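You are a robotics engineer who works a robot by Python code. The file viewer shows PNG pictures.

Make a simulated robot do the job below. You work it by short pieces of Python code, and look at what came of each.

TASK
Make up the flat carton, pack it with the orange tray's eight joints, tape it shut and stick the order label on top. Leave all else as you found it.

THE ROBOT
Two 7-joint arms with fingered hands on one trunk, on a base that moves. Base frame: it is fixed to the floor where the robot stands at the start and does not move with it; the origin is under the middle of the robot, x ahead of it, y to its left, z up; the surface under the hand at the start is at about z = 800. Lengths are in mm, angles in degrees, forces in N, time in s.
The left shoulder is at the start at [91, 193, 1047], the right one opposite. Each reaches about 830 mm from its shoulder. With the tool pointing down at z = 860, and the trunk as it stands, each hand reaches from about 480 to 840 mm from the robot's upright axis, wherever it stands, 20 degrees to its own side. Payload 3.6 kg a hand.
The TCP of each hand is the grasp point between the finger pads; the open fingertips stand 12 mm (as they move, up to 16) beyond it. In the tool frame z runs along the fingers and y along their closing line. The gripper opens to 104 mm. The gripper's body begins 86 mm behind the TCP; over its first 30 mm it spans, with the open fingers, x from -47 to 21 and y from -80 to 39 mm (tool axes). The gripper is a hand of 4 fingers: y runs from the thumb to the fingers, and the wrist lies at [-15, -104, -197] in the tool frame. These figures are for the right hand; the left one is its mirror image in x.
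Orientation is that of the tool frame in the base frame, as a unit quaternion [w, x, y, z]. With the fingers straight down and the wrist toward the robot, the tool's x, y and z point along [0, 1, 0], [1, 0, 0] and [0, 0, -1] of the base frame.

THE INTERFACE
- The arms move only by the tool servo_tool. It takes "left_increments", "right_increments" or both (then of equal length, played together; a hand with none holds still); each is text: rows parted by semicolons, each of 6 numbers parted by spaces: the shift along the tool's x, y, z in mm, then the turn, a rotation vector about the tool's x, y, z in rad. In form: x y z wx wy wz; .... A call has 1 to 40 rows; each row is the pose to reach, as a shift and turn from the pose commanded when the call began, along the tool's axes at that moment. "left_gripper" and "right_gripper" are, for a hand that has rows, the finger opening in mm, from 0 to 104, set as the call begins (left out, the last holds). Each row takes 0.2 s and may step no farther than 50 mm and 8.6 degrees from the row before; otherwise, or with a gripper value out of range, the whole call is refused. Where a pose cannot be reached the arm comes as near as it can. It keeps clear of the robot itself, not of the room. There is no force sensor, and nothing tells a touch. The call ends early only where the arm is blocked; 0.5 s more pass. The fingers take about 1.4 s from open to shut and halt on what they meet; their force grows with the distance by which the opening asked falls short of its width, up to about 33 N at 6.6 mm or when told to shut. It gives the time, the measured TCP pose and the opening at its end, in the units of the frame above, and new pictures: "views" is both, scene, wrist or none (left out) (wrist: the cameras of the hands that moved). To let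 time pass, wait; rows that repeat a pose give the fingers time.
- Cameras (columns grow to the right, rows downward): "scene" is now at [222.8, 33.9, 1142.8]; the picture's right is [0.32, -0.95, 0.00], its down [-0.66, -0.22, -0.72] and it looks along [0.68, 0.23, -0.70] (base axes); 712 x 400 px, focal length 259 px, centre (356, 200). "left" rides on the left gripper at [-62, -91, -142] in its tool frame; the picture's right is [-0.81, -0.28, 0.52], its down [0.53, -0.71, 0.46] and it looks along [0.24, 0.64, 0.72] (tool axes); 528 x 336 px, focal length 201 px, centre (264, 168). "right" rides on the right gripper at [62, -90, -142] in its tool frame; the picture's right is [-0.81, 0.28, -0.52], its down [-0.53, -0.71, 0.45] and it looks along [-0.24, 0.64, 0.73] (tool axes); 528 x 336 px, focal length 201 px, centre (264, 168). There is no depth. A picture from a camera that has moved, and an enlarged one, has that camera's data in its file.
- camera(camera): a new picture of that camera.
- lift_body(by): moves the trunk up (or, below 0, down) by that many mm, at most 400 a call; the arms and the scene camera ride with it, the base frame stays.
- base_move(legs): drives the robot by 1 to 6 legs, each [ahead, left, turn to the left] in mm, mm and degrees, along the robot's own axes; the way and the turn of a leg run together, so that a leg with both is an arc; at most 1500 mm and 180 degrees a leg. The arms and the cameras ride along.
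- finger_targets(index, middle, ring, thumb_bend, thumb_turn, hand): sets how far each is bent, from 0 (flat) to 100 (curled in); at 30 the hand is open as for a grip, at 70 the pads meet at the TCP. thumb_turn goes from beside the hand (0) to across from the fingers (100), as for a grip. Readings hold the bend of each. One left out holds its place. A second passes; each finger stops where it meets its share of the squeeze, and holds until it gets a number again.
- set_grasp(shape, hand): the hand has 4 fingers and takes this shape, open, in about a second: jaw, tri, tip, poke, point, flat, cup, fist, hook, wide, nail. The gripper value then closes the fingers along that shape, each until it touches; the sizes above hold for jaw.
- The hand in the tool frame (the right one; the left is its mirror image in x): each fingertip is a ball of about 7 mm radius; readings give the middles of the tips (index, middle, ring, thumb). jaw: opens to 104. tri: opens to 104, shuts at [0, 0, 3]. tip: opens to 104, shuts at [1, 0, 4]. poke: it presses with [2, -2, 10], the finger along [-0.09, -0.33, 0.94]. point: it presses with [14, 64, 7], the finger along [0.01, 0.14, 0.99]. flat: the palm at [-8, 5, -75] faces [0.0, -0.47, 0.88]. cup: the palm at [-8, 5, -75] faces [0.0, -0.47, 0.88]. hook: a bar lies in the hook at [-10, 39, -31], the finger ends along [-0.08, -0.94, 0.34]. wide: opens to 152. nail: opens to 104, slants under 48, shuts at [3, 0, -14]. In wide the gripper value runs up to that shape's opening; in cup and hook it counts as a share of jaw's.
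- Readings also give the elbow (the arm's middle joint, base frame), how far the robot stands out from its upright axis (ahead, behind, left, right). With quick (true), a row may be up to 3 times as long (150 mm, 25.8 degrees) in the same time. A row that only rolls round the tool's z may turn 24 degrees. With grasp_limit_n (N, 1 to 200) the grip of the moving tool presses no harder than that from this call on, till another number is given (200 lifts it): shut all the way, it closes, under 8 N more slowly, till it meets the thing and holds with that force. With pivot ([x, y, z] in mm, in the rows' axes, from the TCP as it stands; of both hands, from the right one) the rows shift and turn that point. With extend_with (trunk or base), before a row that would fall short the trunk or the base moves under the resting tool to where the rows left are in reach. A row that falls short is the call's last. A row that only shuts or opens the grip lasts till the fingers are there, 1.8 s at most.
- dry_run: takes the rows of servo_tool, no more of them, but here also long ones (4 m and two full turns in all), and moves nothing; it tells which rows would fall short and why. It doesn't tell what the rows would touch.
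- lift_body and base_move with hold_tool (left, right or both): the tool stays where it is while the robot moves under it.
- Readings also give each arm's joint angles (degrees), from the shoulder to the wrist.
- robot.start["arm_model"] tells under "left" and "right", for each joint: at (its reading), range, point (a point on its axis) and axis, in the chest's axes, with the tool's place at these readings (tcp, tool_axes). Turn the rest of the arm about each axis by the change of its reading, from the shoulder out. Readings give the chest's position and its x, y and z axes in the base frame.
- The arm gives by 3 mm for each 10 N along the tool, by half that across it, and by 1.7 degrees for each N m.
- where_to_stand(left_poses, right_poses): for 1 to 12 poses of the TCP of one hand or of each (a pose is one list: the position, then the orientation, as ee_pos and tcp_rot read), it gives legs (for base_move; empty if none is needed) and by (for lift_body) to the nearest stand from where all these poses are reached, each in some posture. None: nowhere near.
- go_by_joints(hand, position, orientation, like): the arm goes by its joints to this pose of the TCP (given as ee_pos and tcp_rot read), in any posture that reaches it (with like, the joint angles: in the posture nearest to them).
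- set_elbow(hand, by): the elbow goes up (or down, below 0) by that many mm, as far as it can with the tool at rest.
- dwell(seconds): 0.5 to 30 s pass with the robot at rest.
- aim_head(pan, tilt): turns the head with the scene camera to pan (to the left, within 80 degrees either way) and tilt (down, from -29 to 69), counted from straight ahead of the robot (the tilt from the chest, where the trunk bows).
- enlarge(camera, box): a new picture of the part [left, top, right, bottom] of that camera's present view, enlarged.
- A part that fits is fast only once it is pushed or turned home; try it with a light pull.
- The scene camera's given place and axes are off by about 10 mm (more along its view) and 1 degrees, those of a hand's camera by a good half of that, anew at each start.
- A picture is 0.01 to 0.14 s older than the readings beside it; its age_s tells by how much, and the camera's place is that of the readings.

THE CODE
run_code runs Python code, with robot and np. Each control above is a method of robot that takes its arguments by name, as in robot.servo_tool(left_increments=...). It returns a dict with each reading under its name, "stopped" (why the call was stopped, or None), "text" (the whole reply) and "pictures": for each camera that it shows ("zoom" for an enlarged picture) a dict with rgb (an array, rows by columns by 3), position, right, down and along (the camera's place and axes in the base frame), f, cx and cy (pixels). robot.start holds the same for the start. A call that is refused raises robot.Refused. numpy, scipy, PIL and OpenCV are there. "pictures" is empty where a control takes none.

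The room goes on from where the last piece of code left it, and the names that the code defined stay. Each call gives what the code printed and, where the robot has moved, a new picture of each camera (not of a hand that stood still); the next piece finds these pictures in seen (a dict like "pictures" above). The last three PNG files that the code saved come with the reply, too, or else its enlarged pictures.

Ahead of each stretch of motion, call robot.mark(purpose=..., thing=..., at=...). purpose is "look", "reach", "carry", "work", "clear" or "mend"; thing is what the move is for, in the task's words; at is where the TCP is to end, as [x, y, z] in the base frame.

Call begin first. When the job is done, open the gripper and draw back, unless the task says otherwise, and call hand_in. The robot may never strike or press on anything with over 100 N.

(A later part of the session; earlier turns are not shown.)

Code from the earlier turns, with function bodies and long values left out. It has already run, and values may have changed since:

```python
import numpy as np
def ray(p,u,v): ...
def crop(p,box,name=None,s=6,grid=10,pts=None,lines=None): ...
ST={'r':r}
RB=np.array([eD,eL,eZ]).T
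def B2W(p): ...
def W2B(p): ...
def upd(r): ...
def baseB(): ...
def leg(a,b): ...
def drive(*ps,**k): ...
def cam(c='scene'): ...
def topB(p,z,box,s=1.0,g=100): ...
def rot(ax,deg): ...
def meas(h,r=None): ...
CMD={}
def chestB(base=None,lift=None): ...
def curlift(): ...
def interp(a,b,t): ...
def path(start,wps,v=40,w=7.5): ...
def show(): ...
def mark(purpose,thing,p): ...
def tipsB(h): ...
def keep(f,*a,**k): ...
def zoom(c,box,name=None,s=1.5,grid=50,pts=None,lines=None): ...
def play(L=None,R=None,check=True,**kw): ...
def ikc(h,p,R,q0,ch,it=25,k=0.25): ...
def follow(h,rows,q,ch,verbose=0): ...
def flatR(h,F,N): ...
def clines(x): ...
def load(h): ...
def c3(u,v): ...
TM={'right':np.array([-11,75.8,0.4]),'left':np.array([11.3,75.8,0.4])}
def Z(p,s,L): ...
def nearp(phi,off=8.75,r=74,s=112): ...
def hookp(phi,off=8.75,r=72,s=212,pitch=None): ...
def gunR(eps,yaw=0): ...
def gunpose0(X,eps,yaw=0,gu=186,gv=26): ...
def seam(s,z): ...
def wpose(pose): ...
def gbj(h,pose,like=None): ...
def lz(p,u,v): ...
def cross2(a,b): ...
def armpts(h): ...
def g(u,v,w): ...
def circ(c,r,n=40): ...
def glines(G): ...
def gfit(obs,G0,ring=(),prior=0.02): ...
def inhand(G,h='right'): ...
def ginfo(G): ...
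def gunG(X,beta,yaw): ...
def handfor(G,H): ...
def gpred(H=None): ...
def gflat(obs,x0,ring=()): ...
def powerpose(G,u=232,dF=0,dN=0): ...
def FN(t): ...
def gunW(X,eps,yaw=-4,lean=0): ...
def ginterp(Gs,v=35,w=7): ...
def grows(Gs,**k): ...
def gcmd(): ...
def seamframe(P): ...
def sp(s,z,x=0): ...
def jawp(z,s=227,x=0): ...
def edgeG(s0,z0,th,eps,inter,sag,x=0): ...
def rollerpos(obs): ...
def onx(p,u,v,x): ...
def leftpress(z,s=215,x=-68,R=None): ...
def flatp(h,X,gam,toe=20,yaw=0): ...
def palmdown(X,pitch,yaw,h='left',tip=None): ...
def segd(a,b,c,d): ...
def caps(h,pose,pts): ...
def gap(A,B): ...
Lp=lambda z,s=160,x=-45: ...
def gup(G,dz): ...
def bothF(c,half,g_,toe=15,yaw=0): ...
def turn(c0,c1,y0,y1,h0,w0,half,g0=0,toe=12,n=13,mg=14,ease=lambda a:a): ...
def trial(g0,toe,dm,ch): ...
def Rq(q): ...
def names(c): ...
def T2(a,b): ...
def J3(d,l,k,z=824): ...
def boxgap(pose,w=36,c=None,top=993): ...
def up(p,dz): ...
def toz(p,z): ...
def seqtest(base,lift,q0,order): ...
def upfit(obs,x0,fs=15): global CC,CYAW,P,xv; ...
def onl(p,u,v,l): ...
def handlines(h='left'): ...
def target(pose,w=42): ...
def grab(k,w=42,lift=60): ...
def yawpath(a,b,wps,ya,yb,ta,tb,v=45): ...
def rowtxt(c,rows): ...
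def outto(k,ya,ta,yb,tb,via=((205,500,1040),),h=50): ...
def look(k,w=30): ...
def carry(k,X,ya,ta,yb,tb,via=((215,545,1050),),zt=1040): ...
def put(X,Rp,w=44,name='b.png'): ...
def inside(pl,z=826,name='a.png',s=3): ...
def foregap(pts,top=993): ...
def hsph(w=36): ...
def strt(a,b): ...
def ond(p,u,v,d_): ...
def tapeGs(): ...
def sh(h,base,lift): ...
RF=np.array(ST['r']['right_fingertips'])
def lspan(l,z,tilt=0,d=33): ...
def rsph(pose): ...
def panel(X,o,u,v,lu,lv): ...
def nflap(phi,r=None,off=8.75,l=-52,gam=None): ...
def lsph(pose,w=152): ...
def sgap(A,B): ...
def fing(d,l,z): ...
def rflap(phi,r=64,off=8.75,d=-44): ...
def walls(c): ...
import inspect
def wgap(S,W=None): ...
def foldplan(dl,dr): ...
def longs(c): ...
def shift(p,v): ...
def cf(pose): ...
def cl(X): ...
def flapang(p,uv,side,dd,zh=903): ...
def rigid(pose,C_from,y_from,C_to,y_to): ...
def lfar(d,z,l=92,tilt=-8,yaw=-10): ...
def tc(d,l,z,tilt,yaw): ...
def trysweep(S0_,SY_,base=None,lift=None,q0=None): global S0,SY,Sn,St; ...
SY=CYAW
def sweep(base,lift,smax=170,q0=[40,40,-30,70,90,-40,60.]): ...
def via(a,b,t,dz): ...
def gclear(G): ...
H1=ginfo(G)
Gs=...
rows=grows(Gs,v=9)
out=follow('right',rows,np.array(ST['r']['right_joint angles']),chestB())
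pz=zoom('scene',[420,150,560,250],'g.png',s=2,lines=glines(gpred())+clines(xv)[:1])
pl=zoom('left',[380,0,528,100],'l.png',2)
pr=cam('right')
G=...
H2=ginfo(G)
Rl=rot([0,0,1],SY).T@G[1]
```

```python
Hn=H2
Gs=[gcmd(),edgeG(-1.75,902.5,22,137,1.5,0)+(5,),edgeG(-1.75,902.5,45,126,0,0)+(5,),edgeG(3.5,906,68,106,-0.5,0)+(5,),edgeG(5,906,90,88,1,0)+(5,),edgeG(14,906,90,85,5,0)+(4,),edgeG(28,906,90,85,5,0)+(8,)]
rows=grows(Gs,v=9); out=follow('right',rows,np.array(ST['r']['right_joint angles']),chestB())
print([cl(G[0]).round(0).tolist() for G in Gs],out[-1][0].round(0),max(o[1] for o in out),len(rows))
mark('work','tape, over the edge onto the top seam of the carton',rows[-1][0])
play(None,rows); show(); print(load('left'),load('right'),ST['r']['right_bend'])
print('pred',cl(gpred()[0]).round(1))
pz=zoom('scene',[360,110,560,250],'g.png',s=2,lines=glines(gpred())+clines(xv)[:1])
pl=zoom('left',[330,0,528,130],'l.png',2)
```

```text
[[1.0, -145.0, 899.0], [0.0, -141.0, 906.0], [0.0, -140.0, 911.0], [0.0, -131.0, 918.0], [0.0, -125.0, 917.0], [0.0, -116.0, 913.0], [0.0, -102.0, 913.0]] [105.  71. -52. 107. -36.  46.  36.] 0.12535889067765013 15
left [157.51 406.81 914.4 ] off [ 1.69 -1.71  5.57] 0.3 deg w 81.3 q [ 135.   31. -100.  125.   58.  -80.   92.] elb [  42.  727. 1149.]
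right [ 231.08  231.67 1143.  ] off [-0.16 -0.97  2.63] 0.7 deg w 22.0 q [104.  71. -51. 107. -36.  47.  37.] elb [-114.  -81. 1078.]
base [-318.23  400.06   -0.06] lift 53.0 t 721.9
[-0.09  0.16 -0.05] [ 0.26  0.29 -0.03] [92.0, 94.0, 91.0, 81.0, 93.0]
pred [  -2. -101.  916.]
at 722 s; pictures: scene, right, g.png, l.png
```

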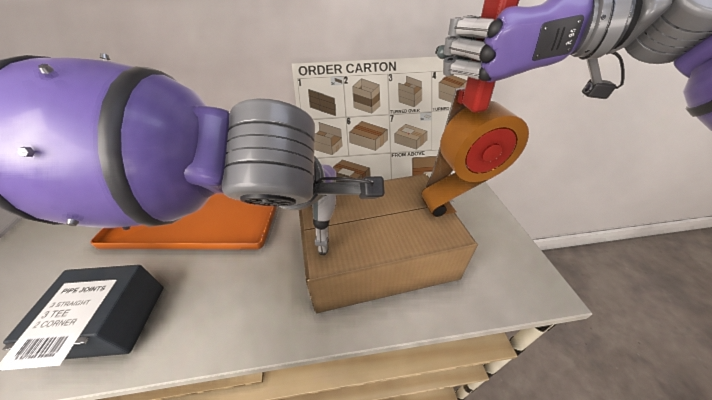

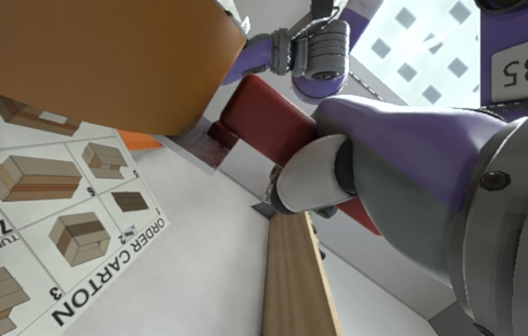

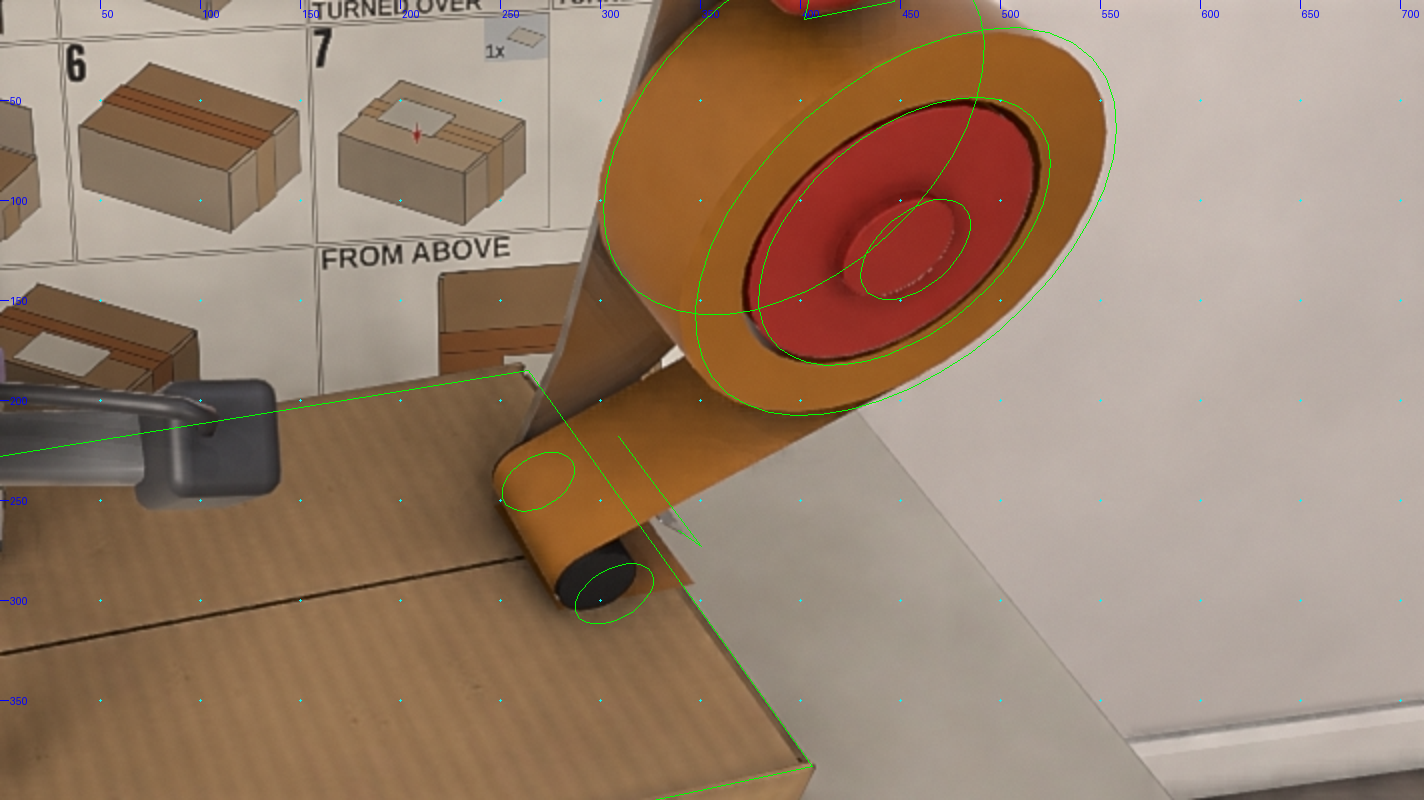

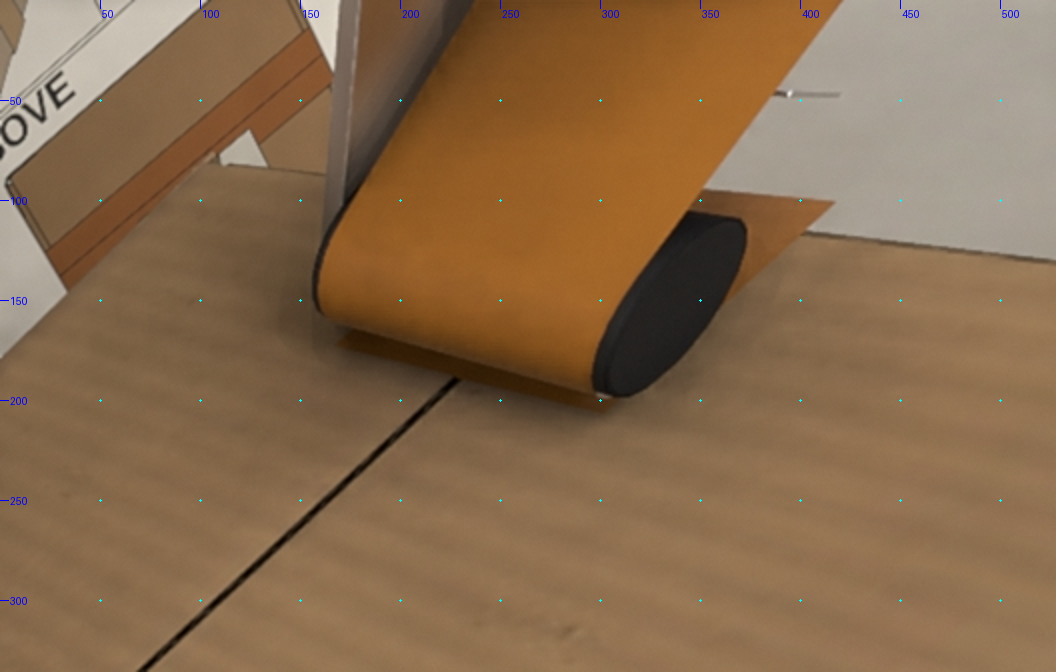

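```python
def rsphG(pose):
    p,R=pose; S=[(np.array([x_,y_,z_],float),14) for x_ in (-30,-10,10) for y_,z_ in ((10,-20),(35,-40),(25,-70))]+[(np.array([x_,10,-85.]),18) for x_ in (-30,0,15)]+[(np.array([0,-30,-45.]),16),(np.array([-10,-35,-115.]),32),(np.array([-15,-70,-152.]),33),(np.array([-15,-104,-197.]),48),(np.array([64,-97,-149.]),20)]
    out=[(p+R@v,r_) for v,r_ in S]; G=(p+R@Hn[0],R@Hn[1])
    out+=[(G[0]+G[1]@g(u,v,w),r_) for u,v,r_ in [(0,0,12),(40,5,12),(80,5,12),(120,10,12),(170,20,12),(292,37,14)] for w in (-18,18)]+[(G[0]+G[1]@g(105+42*np.cos(t),61.5+42*np.sin(t),w),13) for t in np.linspace(0,6.28,12) for w in (-14,14)]
    return out
for s in (150,165,180): print(s,sgap(lsph(meas('left'),82),rsphG(handfor(edgeG(s+6,906,90,85,5,0),Hn))))
Gs=[gcmd(),edgeG(165,906,90,85,5,0,1)]
rows=grows(Gs,v=14)
mark('work','tape, along the top seam of the carton',rows[-1][0])
play(None,rows); show(); print(load('left'),load('right'),ST['r']['right_bend'])
print('pred',cl(gpred()[0]).round(1))
pz=zoom('scene',[290,130,510,300],'g.png',s=2,lines=glines(gpred())+clines(xv)[:1])
pl=cam('left'); crop(pl,(0,0,528,336),'l.png',2,50)
```

```text
150 25
165 11
180 -4
left [157.42 406.77 914.4 ] off [ 1.6  -1.75  5.57] 0.3 deg w 81.3 q [ 135.   31. -100.  125.   59.  -80.   91.] elb [  43.  723. 1152.]
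right [ 221.64  369.2  1143.  ] off [ 1.09 -0.02  2.63] 0.6 deg w 21.9 q [119.  58. -68. 117. -61.  27.  65.] elb [ -48.  -46. 1095.]
base [-318.23  400.06   -0.06] lift 53.0 t 724.2
[-0.09  0.16 -0.05] [0.09 0.31 0.01] [92.0, 95.0, 91.0, 82.0, 93.0]
pred [  0.   35.6 916.1]
at 724 s; pictures: scene, right, g.png, l.png
```

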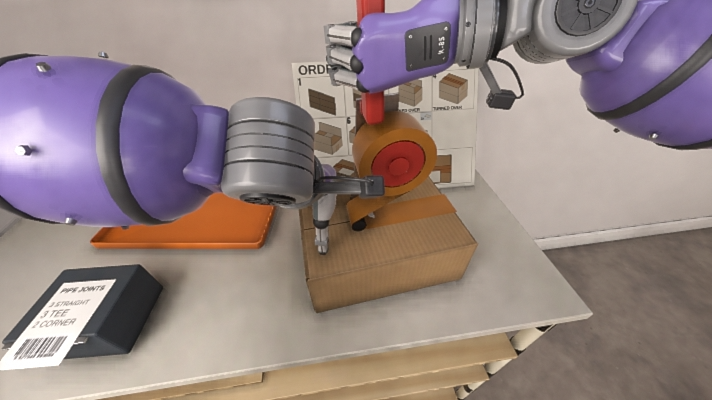

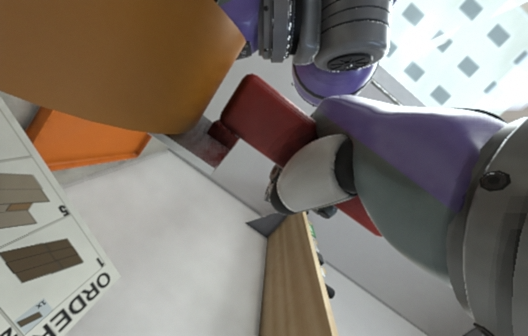

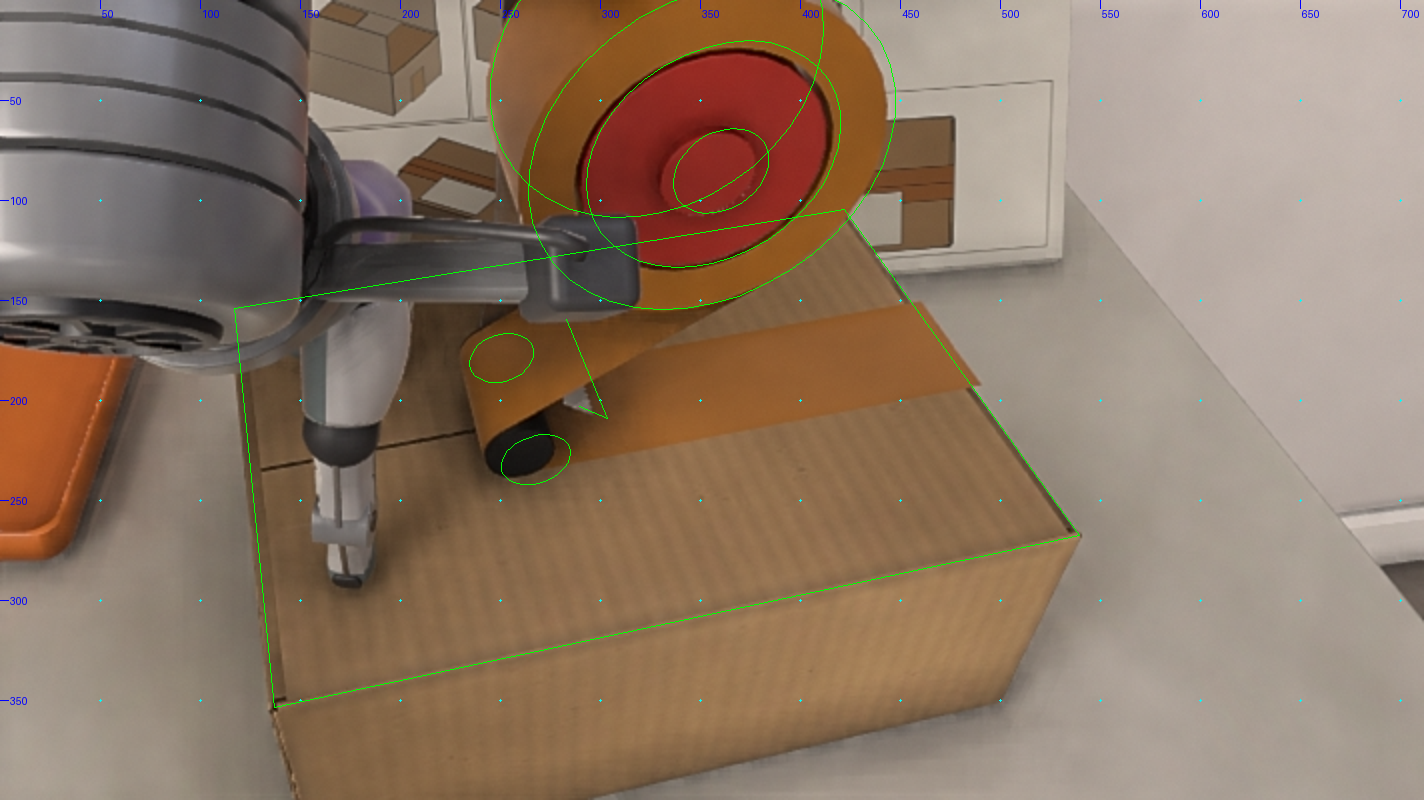

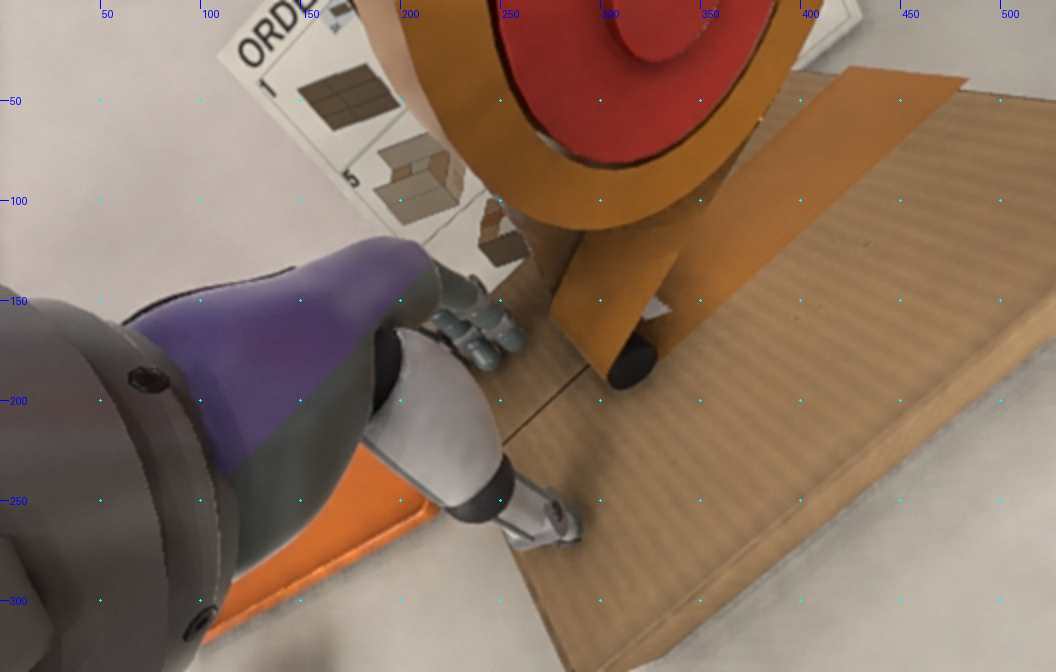

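```python
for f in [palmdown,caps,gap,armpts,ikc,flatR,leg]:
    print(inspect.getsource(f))
print(TM)
pr=cam('right')
G=gfit(Z(pz,2,[('roller',519,450),('cap',706,174),('bladeT',590,411)])+Z(pr,2,[('hsTR',497,157)])+Z(pl,2,[('roller',632,361)]),gpred(),ring=[(pz,u/2,v/2) for u,v in [(578,185),(670,268),(832,130),(745,49),(632,88),(780,225)]],prior=0.1)
H3=ginfo(G); print(cl(G[0]).round(1),'H2',H2[0].round(1))
Rl=rot([0,0,1],SY).T@G[1]; print('eps',np.degrees(np.arctan2(-Rl[2,0],-Rl[1,0])).round(1),'axis w',(-Rl[:,2]).round(3))
print('tape edges',[cl(topB(pz,u/2,v/2,906.3)).round(1) for u,v in [(980,384),(920,301),(580,463),(660,348),(262,469),(470,432)]])
```

```text
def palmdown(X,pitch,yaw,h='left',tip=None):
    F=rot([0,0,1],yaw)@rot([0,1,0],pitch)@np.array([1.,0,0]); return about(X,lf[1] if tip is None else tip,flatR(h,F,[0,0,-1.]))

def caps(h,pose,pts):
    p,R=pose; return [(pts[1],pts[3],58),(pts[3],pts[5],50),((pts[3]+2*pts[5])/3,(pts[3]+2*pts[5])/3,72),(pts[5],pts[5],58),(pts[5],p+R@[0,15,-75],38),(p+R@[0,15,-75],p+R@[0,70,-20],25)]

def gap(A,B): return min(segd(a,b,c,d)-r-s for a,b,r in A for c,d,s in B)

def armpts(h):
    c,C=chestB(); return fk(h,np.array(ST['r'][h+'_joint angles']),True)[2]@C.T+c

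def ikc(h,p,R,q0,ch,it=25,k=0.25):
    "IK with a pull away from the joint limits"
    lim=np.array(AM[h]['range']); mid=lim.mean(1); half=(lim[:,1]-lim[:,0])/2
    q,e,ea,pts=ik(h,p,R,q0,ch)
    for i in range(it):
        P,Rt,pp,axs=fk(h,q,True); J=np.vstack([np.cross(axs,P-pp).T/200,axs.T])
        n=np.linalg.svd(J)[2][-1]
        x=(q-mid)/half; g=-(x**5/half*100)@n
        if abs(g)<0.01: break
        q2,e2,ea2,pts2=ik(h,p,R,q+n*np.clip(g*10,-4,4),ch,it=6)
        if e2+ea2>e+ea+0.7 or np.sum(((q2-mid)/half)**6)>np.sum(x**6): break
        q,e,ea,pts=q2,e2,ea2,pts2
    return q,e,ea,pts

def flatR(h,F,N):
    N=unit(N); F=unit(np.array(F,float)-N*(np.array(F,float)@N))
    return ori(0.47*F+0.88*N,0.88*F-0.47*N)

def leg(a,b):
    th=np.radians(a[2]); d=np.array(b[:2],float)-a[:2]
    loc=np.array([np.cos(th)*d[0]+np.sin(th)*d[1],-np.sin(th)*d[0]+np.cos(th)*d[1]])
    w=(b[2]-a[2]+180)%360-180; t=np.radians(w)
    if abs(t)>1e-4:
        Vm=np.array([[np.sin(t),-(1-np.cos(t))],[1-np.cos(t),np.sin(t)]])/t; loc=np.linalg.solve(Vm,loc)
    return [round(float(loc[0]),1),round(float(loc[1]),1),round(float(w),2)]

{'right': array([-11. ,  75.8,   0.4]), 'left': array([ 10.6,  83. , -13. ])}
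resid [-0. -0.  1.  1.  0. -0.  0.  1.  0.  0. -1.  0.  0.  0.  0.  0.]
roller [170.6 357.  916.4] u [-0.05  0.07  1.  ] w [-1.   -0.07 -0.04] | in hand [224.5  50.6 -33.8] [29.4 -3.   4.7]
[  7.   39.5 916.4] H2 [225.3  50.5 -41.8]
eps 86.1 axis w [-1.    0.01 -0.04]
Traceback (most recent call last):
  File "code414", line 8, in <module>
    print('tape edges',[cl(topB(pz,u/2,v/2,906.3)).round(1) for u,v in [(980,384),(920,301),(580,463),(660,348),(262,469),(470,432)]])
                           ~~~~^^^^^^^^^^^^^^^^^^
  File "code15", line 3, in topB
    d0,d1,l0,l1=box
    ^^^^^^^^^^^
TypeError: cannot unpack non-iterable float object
at 724 s; pictures: none, as the robot has not moved
```

```python
def onzB(p,u,v,z):
    o,d=ray(p,u,v); o=W2B(o); d=RB.T@d; return o+d*(z-o[2])/d[2]
print('tape/seam',[cl(onzB(pz,u/2,v/2,906.3)).round(1)[:2].tolist() for u,v in [(980,384),(920,301),(580,463),(660,348),(262,469),(470,432)]])
Hn=H3
def tailGs(zlow=848,e=8):
    return [edgeG(172,906,90,85,4,0),edgeG(245,906,90,80,4,0),edgeG(256.5,906,85,75,0,0),edgeG(256.5,906,110,55,0,0),edgeG(261.75,902.5,140,32,0,0),edgeG(261.75,902.5,180,e+2,3,0),edgeG(261.75,zlow,180,e,5,0),edgeG(261.75,zlow+2,180,48,0,0),gunW(sp(300,900),55,SY)]
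qR=np.array(ST['r']['right_joint angles']); qL=np.array(ST['r']['left_joint angles'])
def trystand(base,lift,s=150,x=-52,yaw=-15,pitch=13,verbose=False):
    ch0=chestB(); b0=baseB(); q=qR.copy(); pose=handfor(tailGs()[0],Hn)
    for t in (0.33,0.66,1):
        ch=chestB(b0+(np.array(base)-b0)*t,curlift()+(lift-curlift())*t); q=ikc('right',pose[0],pose[1],q,ch,it=3)[0]
    rows=grows(tailGs(),v=25); out=follow('right',rows,q,ch)
    lp=palmdown(sp(s,913,x),pitch,yaw); ol=ikc('left',lp[0],lp[1],np.array([60,40,-40,100,20,20,20.]),ch,it=12)
    gaps=[gap(caps('left',lp,ol[3]),caps('right',r_,o[3])[:5]) for r_,o in zip(rows,out)]
    Q=np.array([o[0] for o in out])
    print(base,lift,'errR %.0f'%max(o[1] for o in out),'q2min %.0f q5 %.0f..%.0f q6max %.0f q4 %.0f..%.0f'%(Q[:,1].min(),Q[:,4].min(),Q[:,4].max(),Q[:,5].max(),Q[:,3].min(),Q[:,3].max()),'| L err %.0f'%ol[1],ol[0].round(0),'elb',ol[3][3].round(0),'gap %.0f'%min(gaps))
    return rows,out,lp,ol
for b in [(-381,440,26),(-375,470,21),(-375,470,28),(-350,470,20),(-350,500,15),(-375,500,22),(-330,520,10)]:
    for lf_ in (53,10): trystand(b,lf_)
```

```text
tape/seam [[-21.0, -132.4], [26.1, -132.7], [-22.4, 19.1], [25.6, -25.7], [1.5, 126.1], [1.0, 52.9]]
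Traceback (most recent call last):
  File "code415", line 19, in <module>
    for lf_ in (53,10): trystand(b,lf_)
                        ~~~~~~~~^^^^^^^
  File "code415", line 13, in trystand
    lp=palmdown(sp(s,913,x),pitch,yaw); ol=ikc('left',lp[0],lp[1],np.array([60,40,-40,100,20,20,20.]),ch,it=12)
  File "code261", line 7, in palmdown
    F=rot([0,0,1],yaw)@rot([0,1,0],pitch)@np.array([1.,0,0]); return about(X,lf[1] if tip is None else tip,flatR(h,F,[0,0,-1.]))
                                                                             ~~^^^
TypeError: 'int' object is not subscriptable
at 724 s; pictures: none, as the robot has not moved
```

```python
lf=RF*[-1,1,1]
for b in [(-381,440,26),(-375,470,21),(-375,470,28),(-350,470,20),(-350,500,15),(-375,500,22),(-330,520,10)]:
    for lf_ in (53,10): trystand(b,lf_)
```

```text
(-381, 440, 26) 53 errR 0 q2min 15 q5 -113..-41 q6max 89 q4 85..120 | L err 0 [ 36. -14. -70. 116. -28. -71.  23.] elb [-318.  572.  806.] gap 36
(-381, 440, 26) 10 errR 0 q2min 16 q5 -109..-47 q6max 92 q4 87..119 | L err 0 [ 54. -15. -76. 120. -23. -85.  32.] elb [-245.  602.  781.] gap 6
(-375, 470, 21) 53 errR 0 q2min 13 q5 -112..-40 q6max 87 q4 88..119 | L err 0 [ 39. -14. -73. 115. -33. -75.  31.] elb [-286.  602.  808.] gap 31
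(-375, 470, 21) 10 errR 0 q2min 14 q5 -108..-45 q6max 90 q4 89..117 | L err 0 [ 50. -17. -76. 118. -30. -86.  32.] elb [-239.  603.  779.] gap -0
(-375, 470, 28) 53 errR 0 q2min 24 q5 -116..-26 q6max 94 q4 95..122 | L err 0 [ 42. -16. -78. 111. -29. -74.  32.] elb [-287.  607.  815.] gap 23
(-375, 470, 28) 10 errR 0 q2min 24 q5 -111..-33 q6max 96 q4 97..120 | L err 0 [ 63. -18. -84. 114. -20. -89.  45.] elb [-203.  639.  806.] gap -11
(-350, 470, 20) 53 errR 0 q2min 11 q5 -112..-39 q6max 88 q4 91..124 | L err 0 [ 26. -15. -70. 118. -39. -70.  22.] elb [-319.  572.  807.] gap 35
(-350, 470, 20) 10 errR 0 q2min 12 q5 -107..-45 q6max 91 q4 93..122 | L err 0 [ 40. -17. -76. 122. -37. -84.  26.] elb [-257.  583.  769.] gap 3
(-350, 500, 15) 53 errR 0 q2min 10 q5 -111..-39 q6max 86 q4 93..120 | L err 0 [ 38. -14. -75. 115. -40. -79.  35.] elb [-256.  620.  807.] gap 29
(-350, 500, 15) 10 errR 0 q2min 10 q5 -107..-43 q6max 89 q4 94..118 | L err 0 [ 44. -18. -77. 119. -39. -88.  32.] elb [-227.  604.  775.] gap -5
(-375, 500, 22) 53 errR 0 q2min 20 q5 -114..-29 q6max 90 q4 95..119 | L err 0 [ 50. -16. -81. 108. -30. -80.  43.] elb [-240.  639.  825.] gap 20
(-375, 500, 22) 10 errR 0 q2min 21 q5 -109..-35 q6max 93 q4 97..119 | L err 0 [ 60. -20. -82. 112. -26. -90.  44.] elb [-198.  637.  802.] gap -14
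(-330, 520, 10) 53 errR 0 q2min 6 q5 -111..-39 q6max 85 q4 96..121 | L err 0 [ 27. -16. -73. 116. -49. -75.  32.] elb [-275.  610.  809.] gap 28
(-330, 520, 10) 10 errR 0 q2min 7 q5 -106..-42 q6max 88 q4 97..120 | L err 0 [  45.  -18.  -79.  119.  137.   92. -144.] elb [-198.  614.  775.] gap -7
at 724 s; pictures: none, as the robot has not moved
```

```python
def fullsim(base,lift=53,s=150,x=-52,yaw=-15):
    b0=baseB(); qr=qR.copy(); ql=qL.copy(); gm=[]
    for t in np.linspace(0.2,1,5):
        ch=chestB(b0+(np.array(base)-b0)*t,lift)
        qr,er,_,pr_=ikc('right',*meas('right'),qr,ch,it=2); ql,el,_,pl_=ikc('left',*meas('left'),ql,ch,it=2)
        gm.append(round(gap(caps('left',meas('left'),pl_)[:3],caps('right',meas('right'),pr_)[:3])))
    print(base,'after step: R',qr.round(0),'%.0f'%er,'L',ql.round(0),'%.0f'%el,'elb',pl_[3].round(0),gm)
    a=meas('left'); lp=palmdown(sp(s,913,x),0,yaw)
    wp=[shift(a,[-3,8,22]),(a[0]+[-75,25,35],interp(a,lp,0.5)[1]),(a[0]+[-130,10,10],lp[1]),up(lp,45),lp]
    Lr=path(a,wp,v=40); ol=follow('left',Lr,ql,ch)
    for p_,o in list(zip(Lr,ol))[::2]+[(Lr[-1],ol[-1])]: print('   L',p_[0].round(0),'err %.0f'%o[1],o[0].round(0),'elb',o[3][3].round(0),'wr',o[3][5].round(0))
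    rows=grows(tailGs(),v=25); out=follow('right',rows,qr,ch)
    print('   R err %.0f'%max(o[1] for o in out),'gaps',[round(gap(caps('left',lp,ol[-1][3]),caps('right',r_,o[3])[:5])) for r_,o in zip(rows,out)][::3])
    k=int(np.argmin([r_[0][2] for r_ in rows])); print('   lowest',rows[k][0].round(0),out[k][0].round(0),'elb',out[k][3][3].round(0),'wr',out[k][3][5].round(0))
for b in [(-350,470,20),(-345,455,16)]: fullsim(b)
for e in (8,12):
    G=edgeG(261.75,848,180,e,5,0); pose=handfor(G,Hn); S=rsphG(pose)
    print(e,'handle end',(G[0]+G[1]@g(292,26,0)).round(0),'lowest hand',min((round(c[2]-r),c.round(0).tolist()) for c,r in S[:17]))
```

```text
(-350, 470, 20) after step: R [102.  99. -57. 118. -23.  35.  29.] 0 L [127.  -8. -94.  91.  59. -75.  77.] 0 elb [ -29.  714. 1131.] [177, 177, 177, 177, 177]
   L [154. 415. 936.] err 0 [129.  -6. -91.  93.  61. -76.  76.] elb [ -31.  723. 1141.] wr [  51.  445. 1133.]
   L [ 82. 432. 949.] err 0 [131.   1. -93. 122.  45. -83.  95.] elb [ -42.  765. 1150.] wr [ -61.  478. 1115.]
   L [ 27. 417. 924.] err 0 [ 126.   -5. -104.  136.   21.  -98.  109.] elb [ -31.  735. 1121.] wr [-148.  479. 1049.]
   L [ 29. 345. 891.] err 0 [ 118.  -18. -106.  122.   17.  -99.  107.] elb [ -27.  664. 1077.] wr [-146.  407. 1016.]
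   L [ 29. 345. 846.] err 0 [ 110.  -17. -112.  118.    8.  -98.  105.] elb [ -34.  668. 1031.] wr [-146.  407.  971.]
   L [ 29. 345. 846.] err 0 [ 110.  -17. -112.  118.    8.  -98.  105.] elb [ -34.  668. 1031.] wr [-146.  407.  971.]
   R err 0 gaps [54, 54, 54, 50, 45, 25, 18, 49, 53]
   lowest [197. 681. 886.] [ 123.   11.  -97.   91. -112.   84.  100.] elb [  97.  393. 1107.] wr [  77.  680. 1075.]
(-345, 455, 16) after step: R [103.  90. -55. 119. -33.  33.  39.] 0 L [128.  -0. -94.  98.  59. -76.  81.] 0 elb [ -13.  718. 1134.] [177, 177, 177, 177, 177]
   L [154. 415. 936.] err 0 [130.   1. -92. 100.  61. -78.  79.] elb [ -16.  727. 1144.] wr [  51.  445. 1133.]
   L [ 82. 432. 949.] err 0 [131.   8. -94. 128.  44. -85.  97.] elb [ -27.  763. 1152.] wr [ -61.  478. 1115.]
   L [ 27. 417. 924.] err 0 [ 127.    1. -106.  141.   21. -101.  111.] elb [ -13.  725. 1124.] wr [-148.  479. 1049.]
   L [ 29. 345. 891.] err 0 [ 119.  -13. -107.  127.   18. -103.  110.] elb [  -7.  652. 1082.] wr [-146.  407. 1016.]
   L [ 29. 345. 846.] err 0 [ 112.  -12. -113.  124.    9. -102.  109.] elb [ -12.  655. 1039.] wr [-146.  407.  971.]
   L [ 29. 345. 846.] err 0 [ 112.  -12. -113.  124.    9. -102.  109.] elb [ -12.  655. 1039.] wr [-146.  407.  971.]
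   R err 0 gaps [70, 70, 70, 56, 32, 4, -6, 42, 64]
   lowest [197. 681. 886.] [ 125.    2.  -99.   84. -110.   81.   98.] elb [  83.  393. 1114.] wr [  77.  680. 1075.]
8 handle end [131. 740. 914.] lowest hand (861, [145.0, 669.0, 875.0])
12 handle end [131. 734. 934.] lowest hand (876, [146.0, 666.0, 890.0])
at 724 s; pictures: none, as the robot has not moved
```

```python
mark('work','tape, stand for the left end of the carton',meas('right')[0])
keep(drive,[-350,470,20],hold_tool='both'); show(); print(ST['r']['stopped'],load('left'),load('right'))
print('pred',cl(gpred()[0]).round(1),'left tips',cl(tipsB('left')).round(0).tolist())
pl=cam('left'); crop(pl,(0,0,528,336),'l.png',2,50)
```

```text
legs [[-19.3, 74.8, 20.06]] -> base [-350.67  470.11   19.89]
left [156.97 408.31 915.7 ] off [-0.24  0.6   0.06] 0.1 deg w 81.5 q [131.  -8. -95.  92.  62. -73.  78.] elb [ -30.  717. 1139.]
right [ 221.15  369.67 1142.8 ] off [0.78 0.4  1.11] 0.1 deg w 21.9 q [105.  99. -57. 118. -24.  36.  31.] elb [-120.   15. 1119.]
base [-350.67  470.11   19.89] lift 52.0 t 727.6
None [-0.02 -0.05 -0.04] [ 0.04  0.05 -0.02]
pred [  4.2  40.9 916.7] left tips [[42.0, 75.0, 912.0], [47.0, 92.0, 914.0], [51.0, 108.0, 916.0], [-49.0, 102.0, 912.0]]
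at 728 s; pictures: scene, l.png
```

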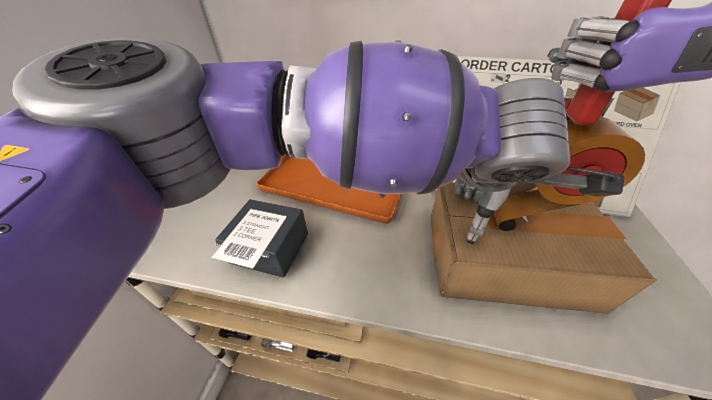

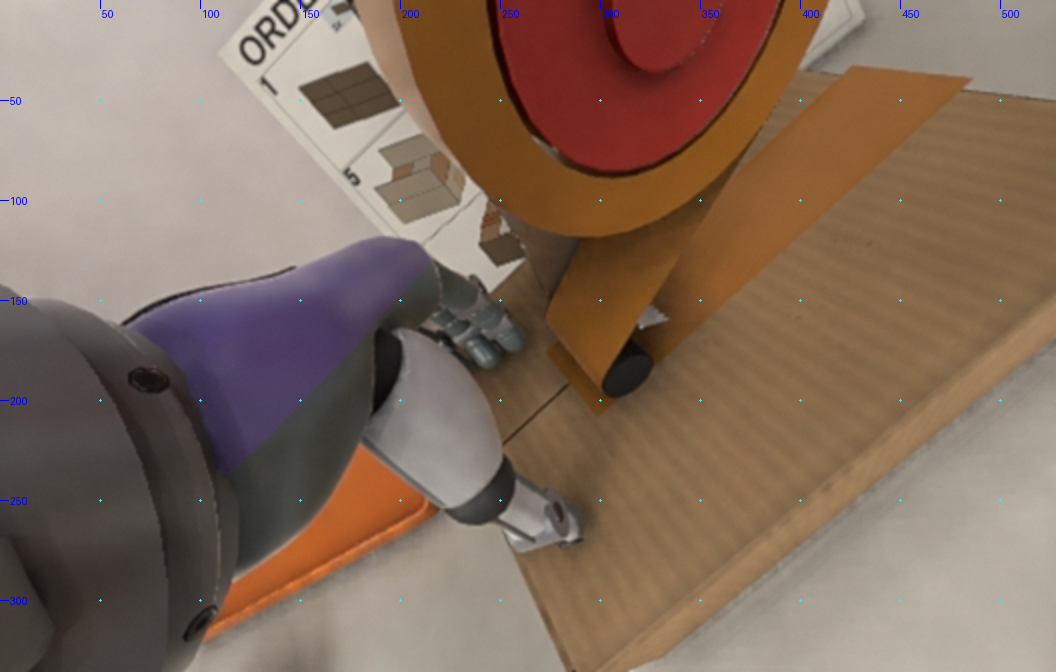

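```python
a=CMD['left']; lp=palmdown(sp(150,913,-52),0,-15)
wp=[shift(a,[-3,8,24]),(a[0]+[-75,25,38],interp(a,lp,0.5)[1]),(a[0]+[-128,5,8],lp[1])]
Lr=path(a,wp,v=40)
mark('reach','near top flap of the carton, to steady it',lp[0])
play(Lr,[shift(CMD['right'],[0,0,-2])])
upd(robot.set_grasp(shape='flat',hand='left'))
keep(robot.set_elbow,hand='left',by=-170); show()
print('left tips',cl(tipsB('left')).round(0).tolist())
r=upd(robot.aim_head(pan=-14,tilt=45))
pz=zoom('scene',[250,90,620,330],'g.png',s=2,lines=glines(gpred())+clines(xv)[:6])
```

```text
cmd of left changed by [ 0.36  2.05 -1.84] 0.2 deg
  cmd of right changed by [ 0.45  1.79 -1.31] 0.6 deg
left [ 28.64 411.1  924.9 ] off [-0.36 -2.05  1.84] 0.2 deg w 95.9 q [  91.   -2.  -86.  135.   -0. -106.   68.] elb [-75. 734. 935.]
right [ 220.22  367.53 1141.3 ] off [-0.45 -1.79  1.31] 0.6 deg w 21.9 q [105.  99. -57. 118. -24.  36.  32.] elb [-118.   17. 1119.]
base [-350.67  470.11   19.89] lift 52.0 t 731.4
left tips [[-66.0, 70.0, 991.0], [-47.0, 87.0, 992.0], [-48.0, 110.0, 993.0], [-118.0, 57.0, 993.0]]
at 732 s; pictures: scene, left, g.png
```

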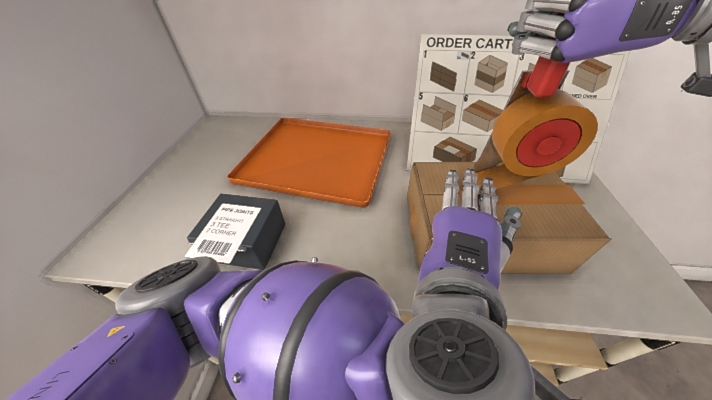

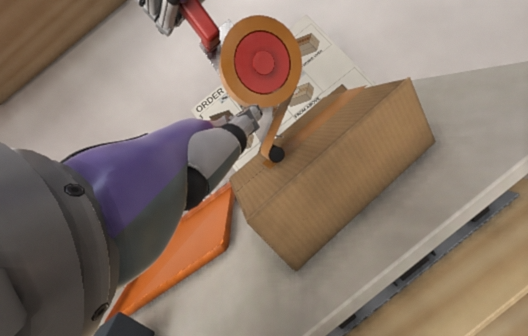

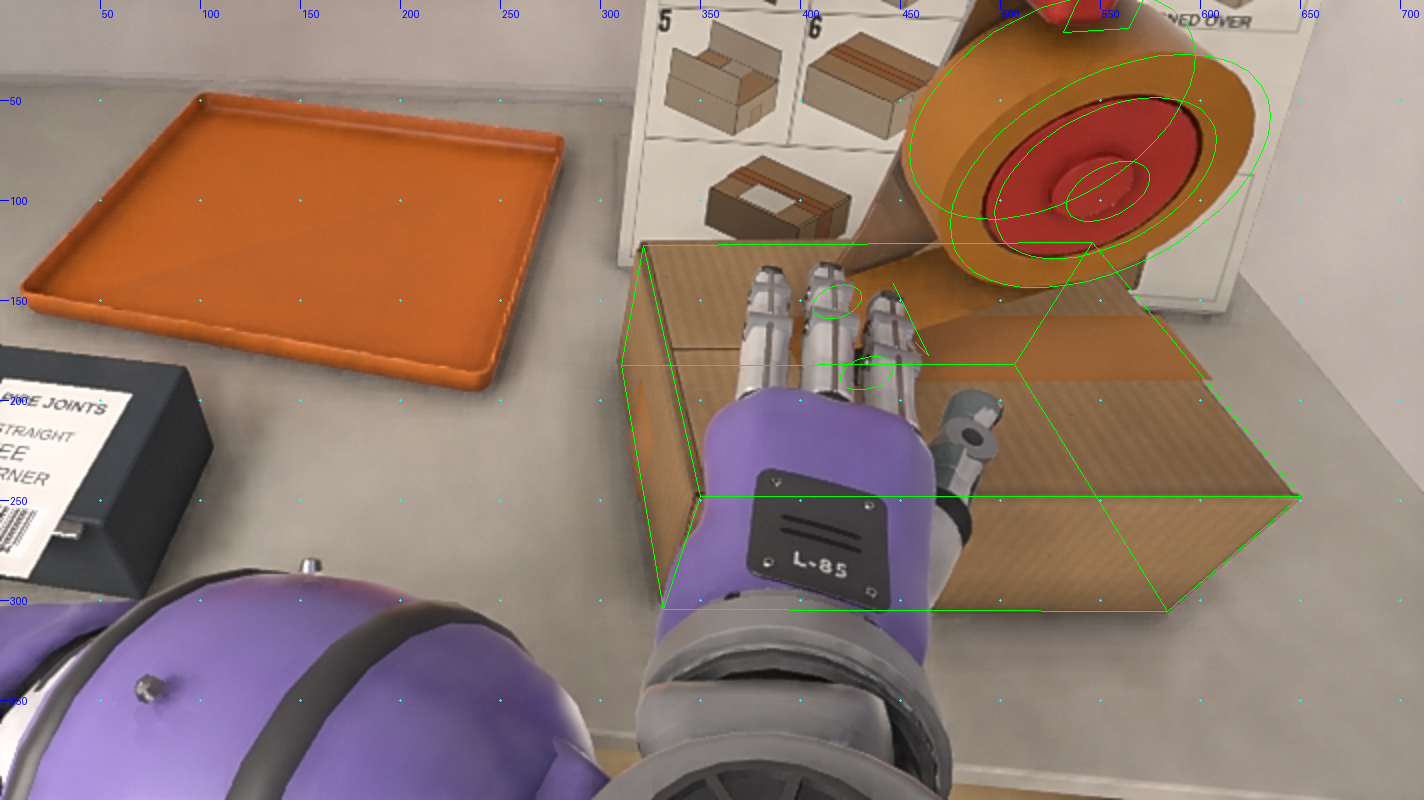

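```python
lp=palmdown(sp(150,905,-52),0,-15)
mark('reach','near top flap of the carton, to steady it',lp[0])
play(path(CMD['left'],[up(lp,40),up(lp,14)+(25,),lp+(7,)],v=40))
print(load('left'),cl(tipsB('left')).round(0).tolist())
Gs=[gcmd(),edgeG(185,906,90,85,5.5,0,2),edgeG(240,906,90,80,5.5,0,2)]
rows=grows(Gs,v=14)
mark('work','tape, along the top seam of the carton',rows[-1][0])
play(None,rows); show(); print(load('left'),load('right'),ST['r']['right_bend'])
print('pred',cl(gpred()[0]).round(1))
pz=zoom('scene',[370,90,620,290],'g.png',s=2,lines=glines(gpred())+clines(xv)[:1])
pl=cam('left'); crop(pl,(0,0,528,336),'l.png',2,50)
```

```text
[-0.11 -0.37  0.03] [[-72.0, 4.0, 911.0], [-52.0, 20.0, 912.0], [-52.0, 44.0, 911.0], [-123.0, -8.0, 911.0]]
left [ 29.12 343.04 841.3 ] off [ 0.36 -1.94  3.14] 0.9 deg w 0.1 q [ 71.  -8. -93. 118. -21. -93.  63.] elb [-139.  675.  854.]
right [ 217.94  462.15 1137.5 ] off [ 0.45 -1.81  2.81] 0.5 deg w 21.9 q [106.  81. -49. 122. -65.  38.  73.] elb [ -36.   52. 1093.]
base [-350.67  470.11   19.89] lift 52.0 t 736.0
[-0.17 -0.51  0.11] [-0.11  0.28 -0.03] [92.0, 95.0, 91.0, 82.0, 93.0]
pred [  0.4 107.7 915.9]
at 736 s; pictures: scene, right, left, g.png, l.png
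```

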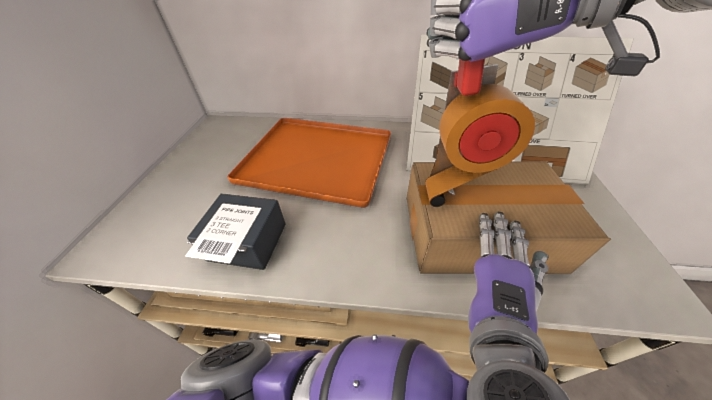

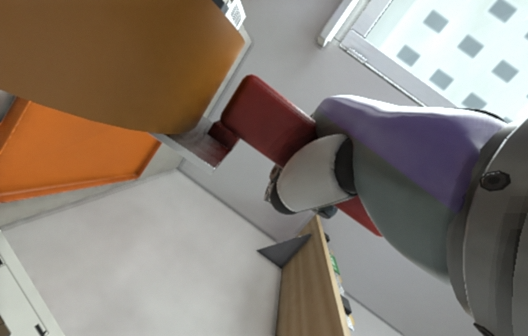

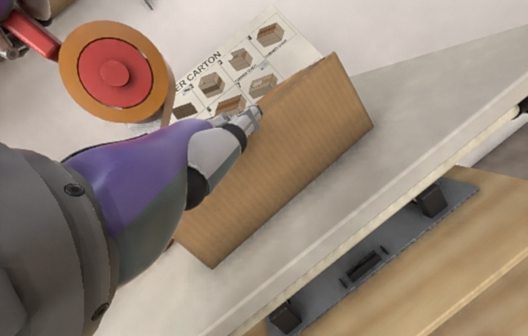

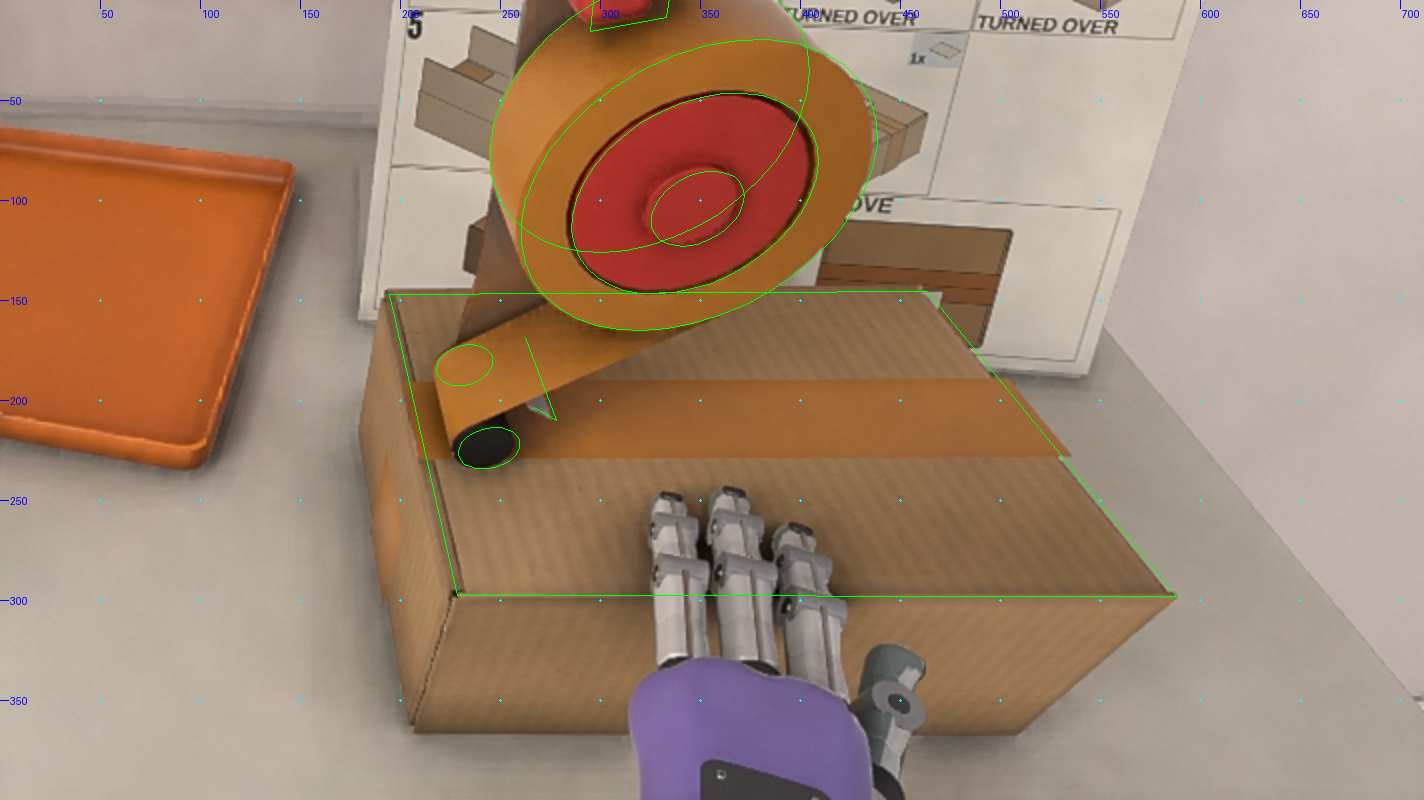

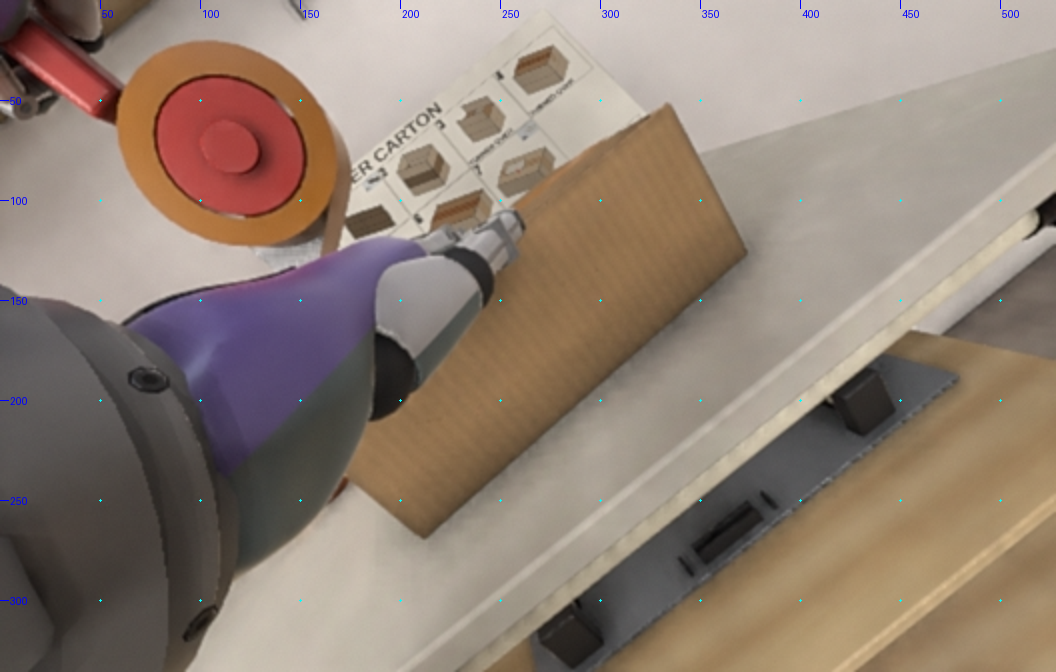

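```python
Gs=[gcmd(),edgeG(254,906,90,78,4,0,2)+(7,),edgeG(256.5,906,100,70,1,0,1)+(5,),edgeG(256.5,906,118,54,0,0,1)+(5,),edgeG(261.75,902.5,140,36,-0.5,0,0)+(5,),edgeG(261.75,902.5,168,19,0,0,0)+(5,),edgeG(261.75,897,180,13,2,0,0)+(5,)]
rows=grows(Gs,v=7); out=follow('right',rows,np.array(ST['r']['right_joint angles']),chestB())
cL=caps('left',meas('left'),armpts('left'))
print(len(rows),out[-1][0].round(0),max(o[1] for o in out),min(gap(cL,caps('right',r_,o[3])[:5]) for r_,o in zip(rows,out)))
mark('work','tape, round the left edge of the carton',rows[-1][0])
play([shift(CMD['left'],[0,0,-3])],rows); show(); print(load('left'),load('right'),ST['r']['right_bend'])
print('pred',cl(gpred()[0]).round(1))
pz=zoom('scene',[300,120,500,290],'g.png',s=2,lines=glines(gpred())+clines(xv)[:6])
```

```text
16 [ 129.   15.  -89.   94. -108.   87.   98.] 0.26641475045536533 44.83244906467914
left [ 29.31 344.28 840.3 ] off [ 0.55 -0.7   5.14] 1.5 deg w 95.9 q [ 71.  -7. -93. 118. -22. -92.  64.] elb [-140.  675.  858.]
right [197.67 680.81 952.5 ] off [ 0.67  1.08 -1.8 ] 0.6 deg w 21.4 q [ 127.   15.  -87.   95. -110.   88.   98.] elb [ 101.  372. 1120.]
base [-350.77  470.07   19.89] lift 52.0 t 739.9
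[-0.27 -0.86 -0.01] [ 0.31 -0.1   0.09] [91.0, 95.0, 91.0, 83.0, 93.0]
pred [  1.5 143.1 893. ]
at 740 s; pictures: scene, right, left, g.png
```

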